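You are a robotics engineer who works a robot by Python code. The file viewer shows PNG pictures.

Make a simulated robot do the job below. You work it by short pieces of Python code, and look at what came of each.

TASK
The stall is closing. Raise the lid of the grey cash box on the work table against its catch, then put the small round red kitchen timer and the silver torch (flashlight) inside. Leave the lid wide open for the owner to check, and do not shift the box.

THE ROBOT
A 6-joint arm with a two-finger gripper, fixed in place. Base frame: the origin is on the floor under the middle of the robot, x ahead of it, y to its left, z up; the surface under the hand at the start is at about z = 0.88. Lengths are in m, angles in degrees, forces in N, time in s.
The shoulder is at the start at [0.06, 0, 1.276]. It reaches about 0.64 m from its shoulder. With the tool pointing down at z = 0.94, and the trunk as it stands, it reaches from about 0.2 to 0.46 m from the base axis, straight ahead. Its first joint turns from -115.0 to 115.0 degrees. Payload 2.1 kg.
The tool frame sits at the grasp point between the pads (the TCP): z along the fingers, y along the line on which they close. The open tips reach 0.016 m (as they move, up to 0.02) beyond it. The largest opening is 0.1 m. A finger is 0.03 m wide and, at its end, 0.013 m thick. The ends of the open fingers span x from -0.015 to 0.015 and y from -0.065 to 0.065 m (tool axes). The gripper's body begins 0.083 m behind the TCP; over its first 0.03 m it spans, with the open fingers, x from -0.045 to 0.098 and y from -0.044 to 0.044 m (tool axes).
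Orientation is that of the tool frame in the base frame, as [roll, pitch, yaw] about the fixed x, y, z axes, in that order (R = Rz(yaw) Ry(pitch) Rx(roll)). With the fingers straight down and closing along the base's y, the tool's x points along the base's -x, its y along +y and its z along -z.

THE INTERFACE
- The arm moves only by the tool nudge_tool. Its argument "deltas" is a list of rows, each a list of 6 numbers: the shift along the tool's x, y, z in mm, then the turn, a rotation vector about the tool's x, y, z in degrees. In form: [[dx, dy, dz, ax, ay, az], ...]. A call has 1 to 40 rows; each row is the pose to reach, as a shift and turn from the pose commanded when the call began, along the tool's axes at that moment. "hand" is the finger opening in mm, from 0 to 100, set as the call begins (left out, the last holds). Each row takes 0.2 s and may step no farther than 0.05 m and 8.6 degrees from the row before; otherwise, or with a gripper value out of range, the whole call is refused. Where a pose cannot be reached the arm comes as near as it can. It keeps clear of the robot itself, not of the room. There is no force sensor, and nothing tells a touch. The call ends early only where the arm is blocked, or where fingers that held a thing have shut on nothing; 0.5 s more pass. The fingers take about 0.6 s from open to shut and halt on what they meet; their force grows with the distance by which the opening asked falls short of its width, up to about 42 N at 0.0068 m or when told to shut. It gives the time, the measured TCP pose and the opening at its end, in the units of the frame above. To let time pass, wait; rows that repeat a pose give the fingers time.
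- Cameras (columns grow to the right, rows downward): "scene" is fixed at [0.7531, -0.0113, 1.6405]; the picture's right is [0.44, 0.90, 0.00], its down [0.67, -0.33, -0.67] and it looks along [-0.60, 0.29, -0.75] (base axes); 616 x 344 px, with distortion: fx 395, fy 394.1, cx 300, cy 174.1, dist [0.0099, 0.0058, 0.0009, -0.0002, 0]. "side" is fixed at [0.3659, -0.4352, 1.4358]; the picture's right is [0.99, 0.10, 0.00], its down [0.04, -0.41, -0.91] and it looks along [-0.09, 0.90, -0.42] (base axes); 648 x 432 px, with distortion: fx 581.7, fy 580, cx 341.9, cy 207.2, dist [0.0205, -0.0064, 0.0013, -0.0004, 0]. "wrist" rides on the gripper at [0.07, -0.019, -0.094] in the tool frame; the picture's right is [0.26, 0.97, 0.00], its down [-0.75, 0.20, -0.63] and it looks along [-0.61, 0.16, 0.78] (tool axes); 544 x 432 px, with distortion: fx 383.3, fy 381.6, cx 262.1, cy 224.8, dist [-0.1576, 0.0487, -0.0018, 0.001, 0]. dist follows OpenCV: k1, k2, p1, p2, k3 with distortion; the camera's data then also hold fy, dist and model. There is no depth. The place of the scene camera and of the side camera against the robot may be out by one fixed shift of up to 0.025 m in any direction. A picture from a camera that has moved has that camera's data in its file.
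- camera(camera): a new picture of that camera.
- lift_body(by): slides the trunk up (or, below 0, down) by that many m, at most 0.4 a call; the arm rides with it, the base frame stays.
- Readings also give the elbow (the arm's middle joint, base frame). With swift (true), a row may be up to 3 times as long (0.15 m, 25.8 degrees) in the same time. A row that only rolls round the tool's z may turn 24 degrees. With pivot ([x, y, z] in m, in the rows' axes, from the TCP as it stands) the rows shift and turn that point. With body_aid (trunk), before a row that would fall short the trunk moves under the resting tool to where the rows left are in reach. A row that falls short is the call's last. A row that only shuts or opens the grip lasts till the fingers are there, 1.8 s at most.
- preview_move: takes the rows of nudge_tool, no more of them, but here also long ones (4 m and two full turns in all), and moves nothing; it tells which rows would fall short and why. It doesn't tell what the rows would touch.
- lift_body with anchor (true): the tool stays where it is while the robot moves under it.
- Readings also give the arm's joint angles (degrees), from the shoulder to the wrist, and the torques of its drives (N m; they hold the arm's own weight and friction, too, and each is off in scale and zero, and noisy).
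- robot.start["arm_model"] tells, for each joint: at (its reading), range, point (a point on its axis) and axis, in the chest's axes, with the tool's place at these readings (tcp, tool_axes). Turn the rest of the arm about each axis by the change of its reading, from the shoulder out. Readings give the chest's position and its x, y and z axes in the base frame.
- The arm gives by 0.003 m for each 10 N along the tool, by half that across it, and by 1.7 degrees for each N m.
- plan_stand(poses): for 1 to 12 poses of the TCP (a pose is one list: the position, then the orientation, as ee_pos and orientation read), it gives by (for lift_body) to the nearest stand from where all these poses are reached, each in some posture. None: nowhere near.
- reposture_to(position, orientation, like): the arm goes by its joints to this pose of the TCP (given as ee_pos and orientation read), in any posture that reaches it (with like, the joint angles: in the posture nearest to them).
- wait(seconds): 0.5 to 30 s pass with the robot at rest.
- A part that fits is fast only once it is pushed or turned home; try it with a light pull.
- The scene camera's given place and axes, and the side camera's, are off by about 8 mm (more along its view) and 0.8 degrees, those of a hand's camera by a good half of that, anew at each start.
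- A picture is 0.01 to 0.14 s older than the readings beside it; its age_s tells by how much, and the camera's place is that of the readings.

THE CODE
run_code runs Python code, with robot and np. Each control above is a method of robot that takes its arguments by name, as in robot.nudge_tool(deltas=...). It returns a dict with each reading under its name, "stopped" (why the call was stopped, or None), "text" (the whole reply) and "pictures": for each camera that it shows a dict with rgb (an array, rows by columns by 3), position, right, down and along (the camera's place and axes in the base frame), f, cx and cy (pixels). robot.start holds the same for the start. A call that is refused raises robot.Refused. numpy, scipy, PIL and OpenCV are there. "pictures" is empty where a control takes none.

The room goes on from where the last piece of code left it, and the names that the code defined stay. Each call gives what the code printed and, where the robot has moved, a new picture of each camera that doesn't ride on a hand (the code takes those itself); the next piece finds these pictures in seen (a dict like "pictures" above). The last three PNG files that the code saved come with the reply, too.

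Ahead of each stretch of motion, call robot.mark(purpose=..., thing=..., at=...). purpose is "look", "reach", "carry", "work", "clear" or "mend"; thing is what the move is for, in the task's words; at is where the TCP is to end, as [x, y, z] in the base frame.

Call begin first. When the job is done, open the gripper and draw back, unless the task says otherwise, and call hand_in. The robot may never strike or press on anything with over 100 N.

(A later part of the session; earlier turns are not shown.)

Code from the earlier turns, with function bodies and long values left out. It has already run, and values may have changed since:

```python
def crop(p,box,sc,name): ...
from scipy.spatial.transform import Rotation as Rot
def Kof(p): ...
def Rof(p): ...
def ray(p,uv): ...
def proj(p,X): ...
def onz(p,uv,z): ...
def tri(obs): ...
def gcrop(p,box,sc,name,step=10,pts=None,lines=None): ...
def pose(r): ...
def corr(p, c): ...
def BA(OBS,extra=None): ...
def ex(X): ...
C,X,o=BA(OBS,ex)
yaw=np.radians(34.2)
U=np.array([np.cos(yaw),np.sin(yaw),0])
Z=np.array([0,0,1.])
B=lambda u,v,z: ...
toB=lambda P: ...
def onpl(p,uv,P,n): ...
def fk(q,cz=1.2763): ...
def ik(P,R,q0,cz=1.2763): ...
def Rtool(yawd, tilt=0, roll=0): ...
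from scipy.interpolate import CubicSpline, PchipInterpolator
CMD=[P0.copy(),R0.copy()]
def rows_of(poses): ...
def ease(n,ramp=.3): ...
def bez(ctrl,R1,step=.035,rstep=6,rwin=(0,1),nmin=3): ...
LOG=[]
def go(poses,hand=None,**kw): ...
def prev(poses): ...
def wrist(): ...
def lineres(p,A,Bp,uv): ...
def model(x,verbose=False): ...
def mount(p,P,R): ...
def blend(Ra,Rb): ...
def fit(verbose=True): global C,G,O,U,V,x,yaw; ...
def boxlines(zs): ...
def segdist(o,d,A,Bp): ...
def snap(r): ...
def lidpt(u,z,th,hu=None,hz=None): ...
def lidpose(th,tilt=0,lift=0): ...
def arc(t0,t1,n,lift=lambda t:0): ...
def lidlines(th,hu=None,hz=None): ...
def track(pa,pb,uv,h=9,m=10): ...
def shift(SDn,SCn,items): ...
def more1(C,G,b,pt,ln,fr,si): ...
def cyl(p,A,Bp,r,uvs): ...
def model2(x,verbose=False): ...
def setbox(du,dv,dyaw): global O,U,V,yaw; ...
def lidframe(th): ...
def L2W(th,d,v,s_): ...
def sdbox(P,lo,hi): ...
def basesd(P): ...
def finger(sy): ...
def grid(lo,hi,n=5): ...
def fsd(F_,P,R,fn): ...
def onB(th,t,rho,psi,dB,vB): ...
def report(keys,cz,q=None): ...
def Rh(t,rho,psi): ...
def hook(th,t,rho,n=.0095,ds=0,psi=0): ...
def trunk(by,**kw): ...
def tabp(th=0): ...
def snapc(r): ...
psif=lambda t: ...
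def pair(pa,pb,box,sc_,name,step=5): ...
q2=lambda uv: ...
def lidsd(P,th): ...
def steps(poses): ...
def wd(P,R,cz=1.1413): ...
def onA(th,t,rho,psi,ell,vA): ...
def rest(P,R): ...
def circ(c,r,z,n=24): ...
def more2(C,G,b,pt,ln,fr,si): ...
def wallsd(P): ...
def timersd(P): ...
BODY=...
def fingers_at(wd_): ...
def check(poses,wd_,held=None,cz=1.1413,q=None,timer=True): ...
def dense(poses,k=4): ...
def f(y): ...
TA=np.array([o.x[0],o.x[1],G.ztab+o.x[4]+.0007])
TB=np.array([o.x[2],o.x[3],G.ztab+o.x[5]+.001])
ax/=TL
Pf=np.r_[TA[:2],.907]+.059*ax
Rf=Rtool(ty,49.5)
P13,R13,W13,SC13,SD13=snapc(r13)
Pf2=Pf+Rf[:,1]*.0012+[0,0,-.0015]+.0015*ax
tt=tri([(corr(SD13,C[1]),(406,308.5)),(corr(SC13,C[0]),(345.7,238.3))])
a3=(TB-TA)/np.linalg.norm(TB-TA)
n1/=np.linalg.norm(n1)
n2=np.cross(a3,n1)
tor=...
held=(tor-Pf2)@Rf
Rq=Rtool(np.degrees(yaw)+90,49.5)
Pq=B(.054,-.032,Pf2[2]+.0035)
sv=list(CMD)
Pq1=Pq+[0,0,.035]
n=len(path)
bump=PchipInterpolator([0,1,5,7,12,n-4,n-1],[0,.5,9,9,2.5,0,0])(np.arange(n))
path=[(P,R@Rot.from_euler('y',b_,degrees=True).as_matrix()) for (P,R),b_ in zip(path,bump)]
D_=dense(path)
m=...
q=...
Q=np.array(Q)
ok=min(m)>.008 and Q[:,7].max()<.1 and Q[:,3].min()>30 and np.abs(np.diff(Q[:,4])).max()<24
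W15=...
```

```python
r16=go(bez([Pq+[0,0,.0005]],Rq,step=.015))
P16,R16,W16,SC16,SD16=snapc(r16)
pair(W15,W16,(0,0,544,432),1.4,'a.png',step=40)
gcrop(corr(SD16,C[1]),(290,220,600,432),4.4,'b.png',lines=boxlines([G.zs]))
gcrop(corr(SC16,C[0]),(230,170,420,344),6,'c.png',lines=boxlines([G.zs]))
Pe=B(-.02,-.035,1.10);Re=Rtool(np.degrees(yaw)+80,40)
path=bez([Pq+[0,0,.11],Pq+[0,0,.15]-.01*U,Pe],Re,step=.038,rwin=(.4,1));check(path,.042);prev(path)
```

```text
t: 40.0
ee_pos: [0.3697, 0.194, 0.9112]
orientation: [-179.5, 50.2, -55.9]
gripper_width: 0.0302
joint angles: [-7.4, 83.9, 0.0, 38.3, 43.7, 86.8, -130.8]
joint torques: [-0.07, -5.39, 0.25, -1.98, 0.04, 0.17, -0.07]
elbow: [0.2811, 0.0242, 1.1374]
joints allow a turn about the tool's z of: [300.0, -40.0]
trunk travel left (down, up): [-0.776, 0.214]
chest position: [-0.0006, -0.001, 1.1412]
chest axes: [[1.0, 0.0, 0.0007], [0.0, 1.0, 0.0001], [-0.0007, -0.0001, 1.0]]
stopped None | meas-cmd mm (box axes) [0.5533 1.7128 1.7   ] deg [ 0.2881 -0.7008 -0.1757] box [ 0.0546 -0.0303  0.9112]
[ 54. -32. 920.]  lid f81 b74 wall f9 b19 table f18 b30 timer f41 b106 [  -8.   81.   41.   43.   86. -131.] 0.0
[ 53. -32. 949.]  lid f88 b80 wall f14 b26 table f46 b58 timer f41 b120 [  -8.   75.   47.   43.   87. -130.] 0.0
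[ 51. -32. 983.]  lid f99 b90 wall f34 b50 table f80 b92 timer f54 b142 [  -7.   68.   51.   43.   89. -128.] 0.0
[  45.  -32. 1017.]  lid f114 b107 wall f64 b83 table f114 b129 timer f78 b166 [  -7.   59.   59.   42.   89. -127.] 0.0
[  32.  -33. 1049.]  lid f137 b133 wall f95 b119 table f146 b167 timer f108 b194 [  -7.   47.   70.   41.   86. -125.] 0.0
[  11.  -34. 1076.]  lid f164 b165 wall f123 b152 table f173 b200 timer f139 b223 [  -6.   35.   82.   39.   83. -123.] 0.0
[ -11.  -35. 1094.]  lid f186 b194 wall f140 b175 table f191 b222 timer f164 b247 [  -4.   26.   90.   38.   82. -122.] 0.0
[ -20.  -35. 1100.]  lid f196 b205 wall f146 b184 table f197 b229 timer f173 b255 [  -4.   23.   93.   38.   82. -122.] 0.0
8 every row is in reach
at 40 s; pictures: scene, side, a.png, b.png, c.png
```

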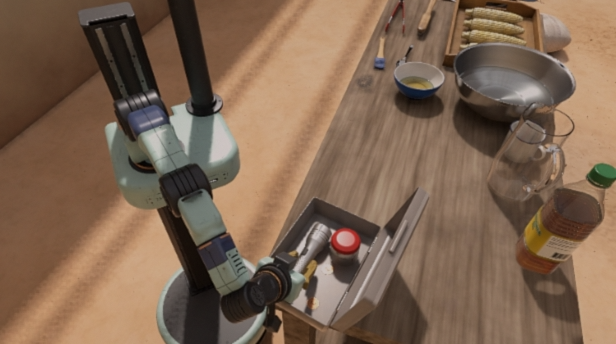

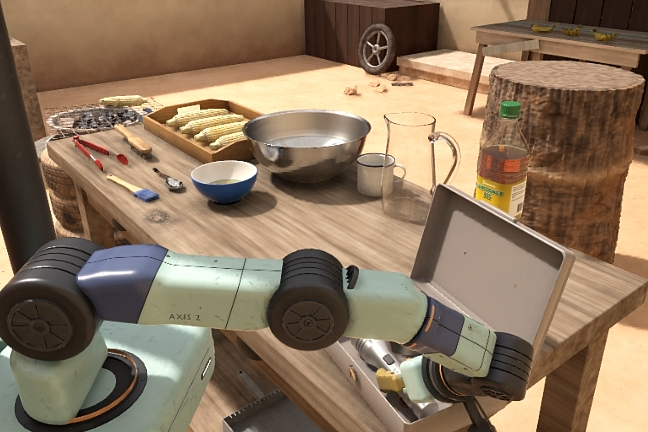

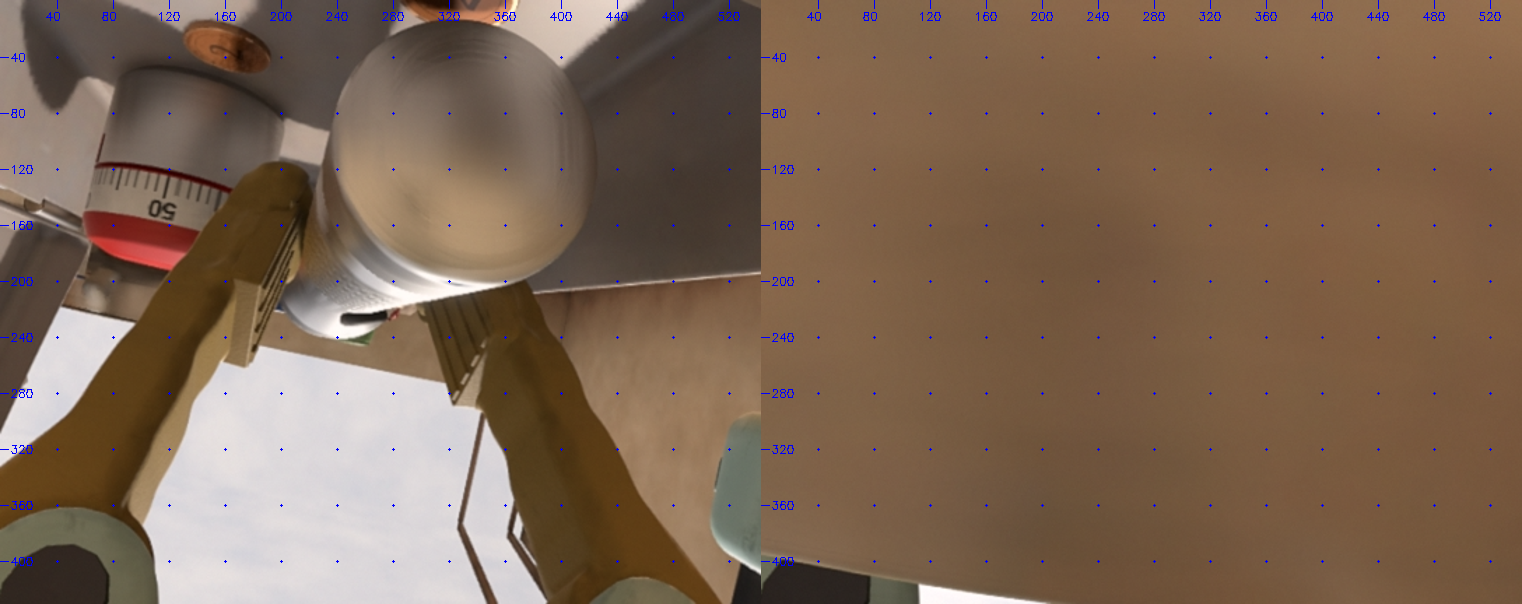

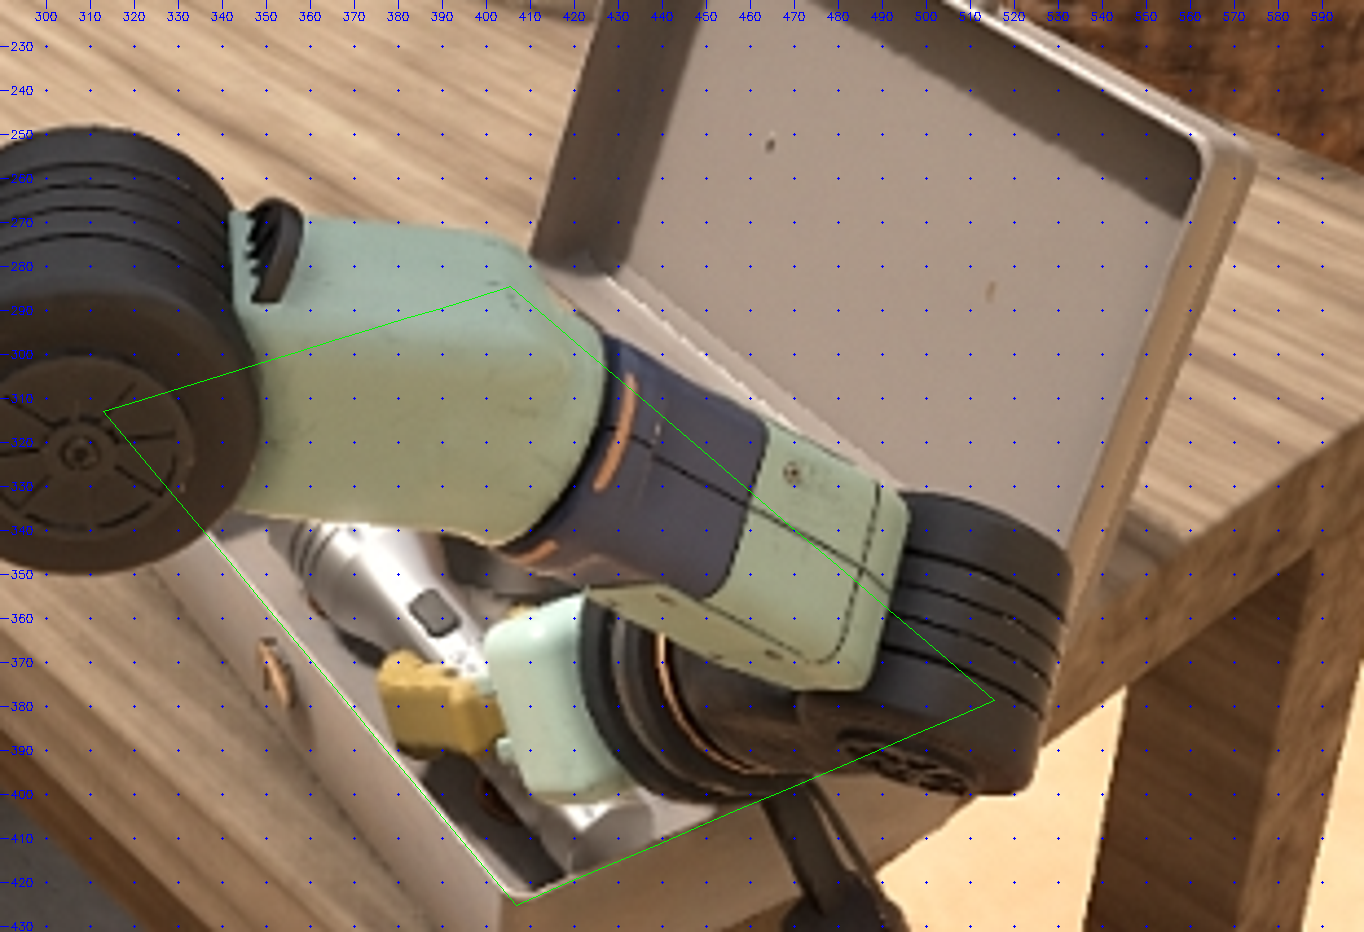

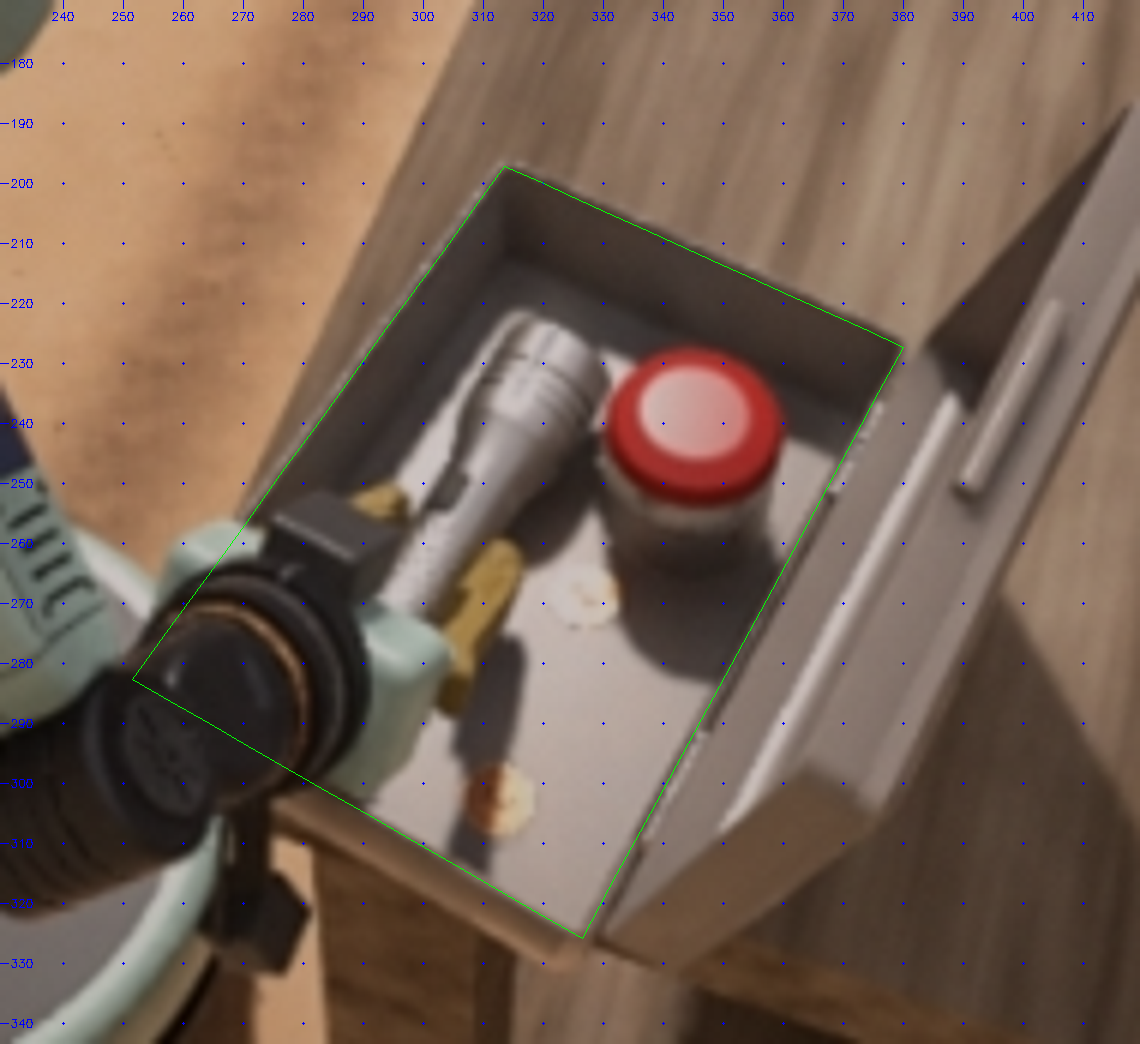

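```python
print(min(fsd(F_,P,R,wallsd) for P,R in [tuple(CMD)]+dense(path) for F_ in fingers_at(.048)))
robot.mark(purpose='clear',thing='silver torch (flashlight)',at=list(map(float,Pe)))
r17a=go([(CMD[0]+[0,0,.001],CMD[1])],hand=48)
r17=go(path)
P17,R17,W17,SC17,SD17=snapc(r17)
gcrop(W17,(0,0,544,432),2,'a.png',step=1000)
gcrop(SD17,(290,170,600,432),4,'b.png',step=1000)
gcrop(corr(SC17,C[0]),(230,170,440,344),6,'c.png',step=1000,lines=boxlines([G.zs]))
shift(SD17,SC17,[('lock',1,(348,375),.913),('BRs',0,(318,327),.89)])
```

```text
0.006286513337951344
t: 40.7
ee_pos: [0.3693, 0.1946, 0.9096]
orientation: [179.8, 49.9, -56.4]
gripper_width: 0.0485
joint angles: [-7.5, 84.2, 0.0, 38.0, 43.4, 86.7, -130.4]
joint torques: [-1.1, -7.8, 0.47, -2.31, 0.78, 0.48, -0.01]
elbow: [0.2782, 0.029, 1.1347]
joints allow a turn about the tool's z of: [300.0, -40.0]
trunk travel left (down, up): [-0.776, 0.214]
chest position: [0.001, -0.0002, 1.1405]
chest axes: [[1.0, 0.0, -0.0004], [0.0, 1.0, -0.0004], [0.0004, 0.0004, 1.0]]
stopped None | meas-cmd mm (box axes) [ 0.555   2.4339 -0.9   ] deg [-0.0301 -0.4003  0.1434] box [ 0.0546 -0.0296  0.9096]
t: 42.9
ee_pos: [0.3097, 0.149, 1.0989]
orientation: [-179.5, 40.2, -65.8]
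gripper_width: 0.0485
joint angles: [-3.4, 23.1, 0.0, 93.3, 37.8, 81.8, -122.4]
joint torques: [-1.13, -4.46, 0.34, -3.01, 0.74, 0.39, 0.0]
elbow: [0.1727, 0.0065, 1.3301]
joints allow a turn about the tool's z of: [290.0, -50.0]
trunk travel left (down, up): [-0.776, 0.214]
chest position: [-0.0015, 0.0006, 1.1412]
chest axes: [[1.0, 0.0, 0.0002], [0.0, 1.0, -0.0001], [-0.0002, 0.0001, 1.0]]
stopped None | meas-cmd mm (box axes) [-0.3406  0.726  -1.1   ] deg [ 0.257  -0.2013 -0.2877] box [-0.0203 -0.0343  1.0989]
lock [ 3.875 -2.   ] 0.77 [6.3305 0.9689 0.    ]
BRs [0.25 0.75] 0.63 [ 1.0801 -0.9939  0.    ]
at 43 s; pictures: scene, side, a.png, b.png, c.png
```

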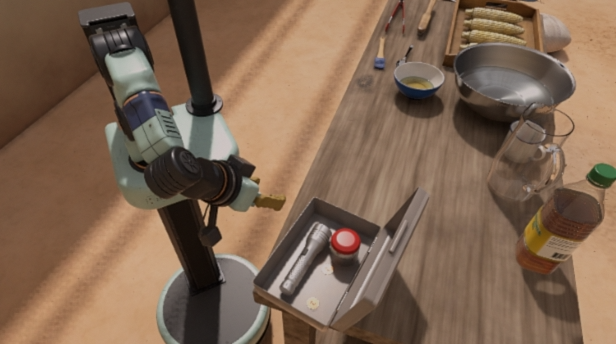

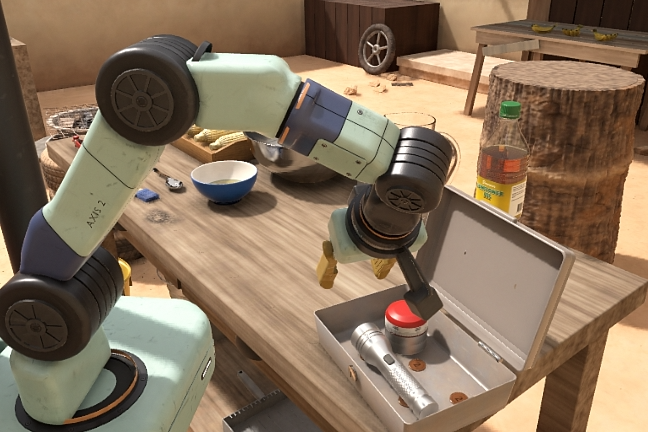

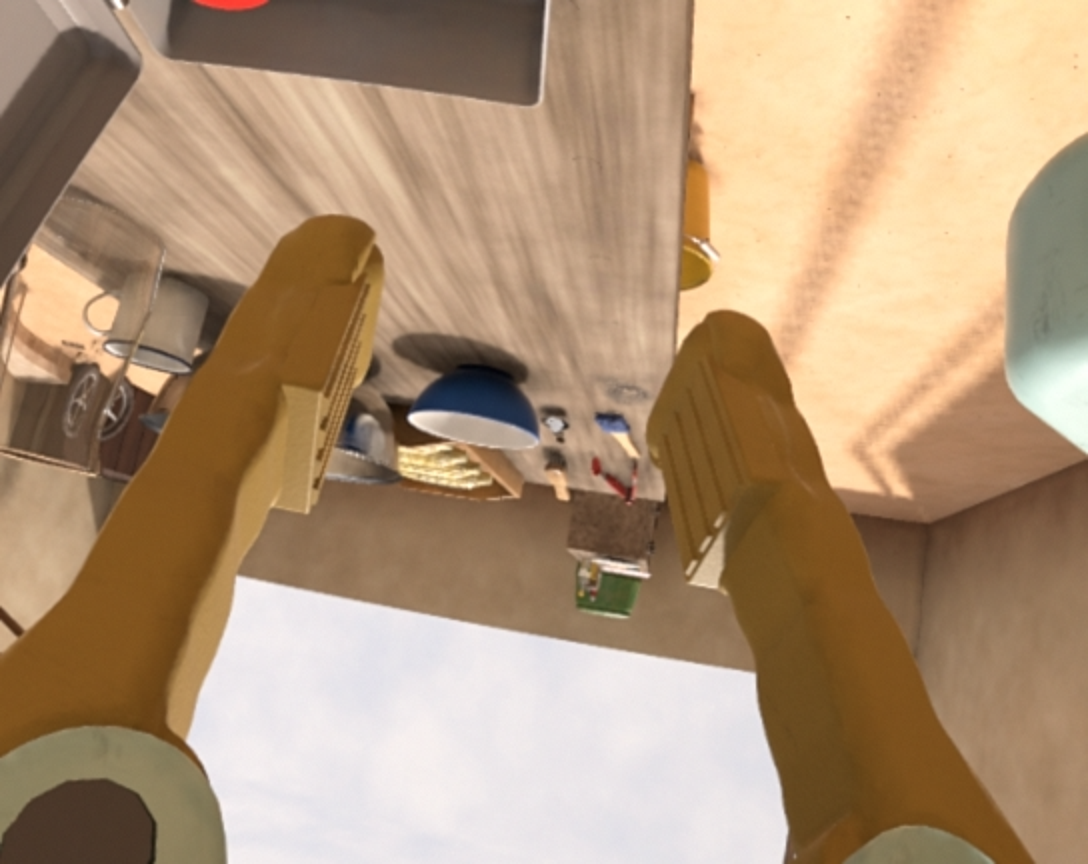

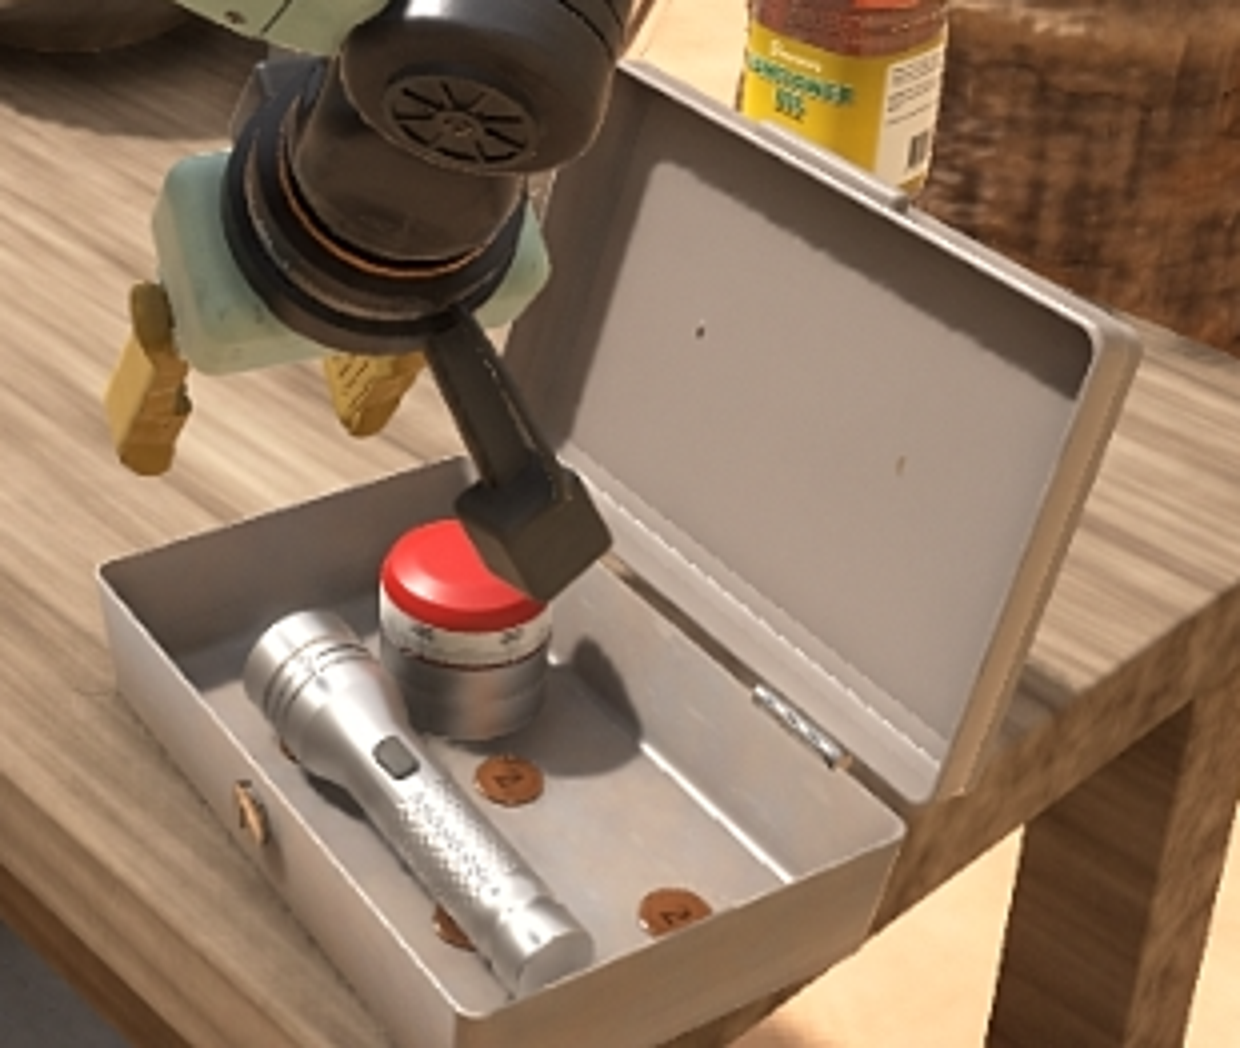

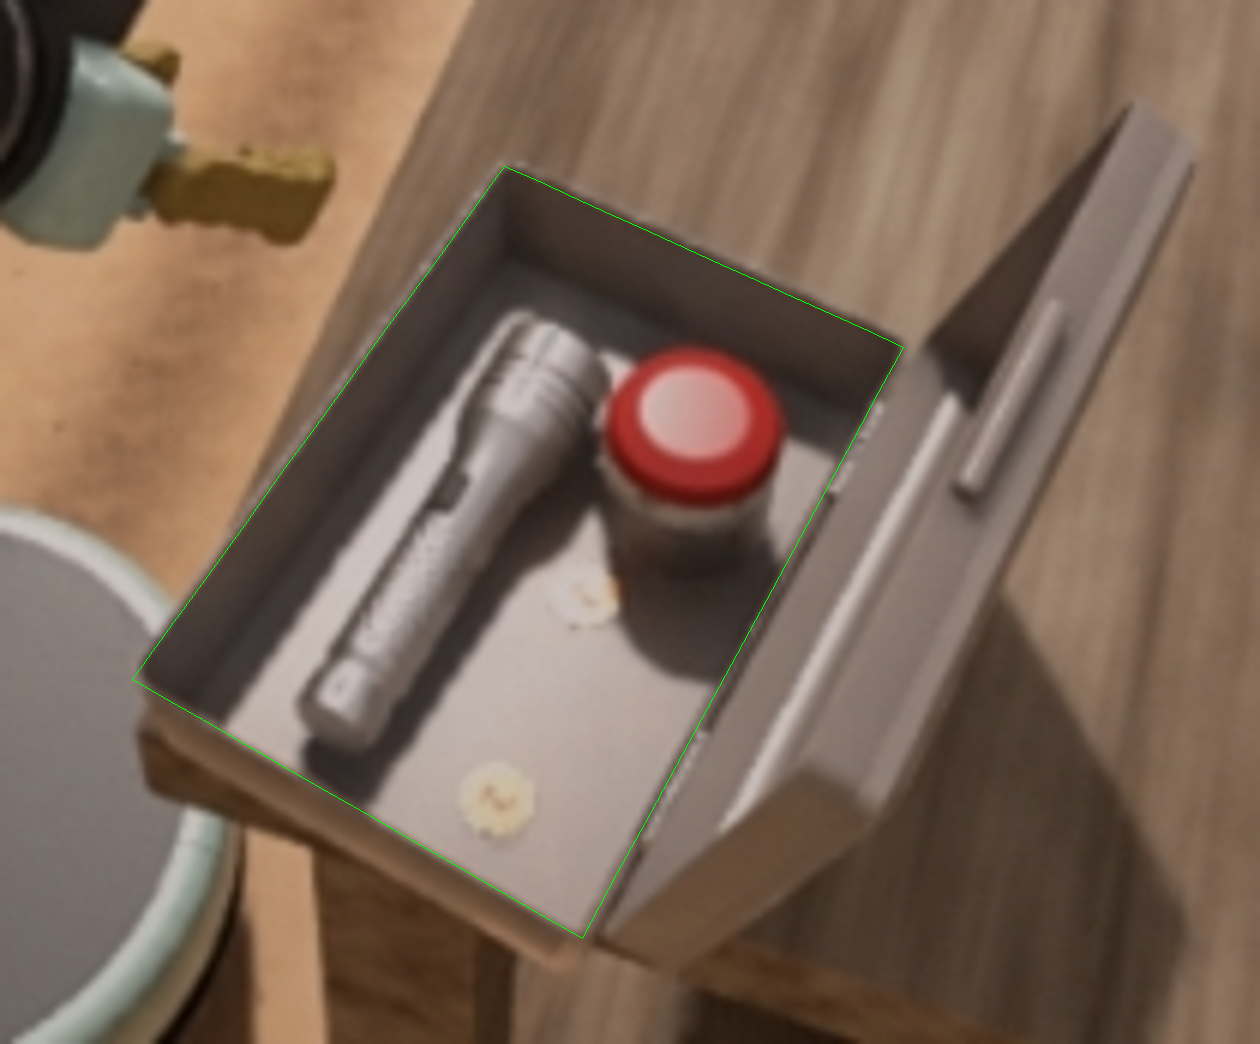

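Request:
hand_in()

```text
Handed in.
```

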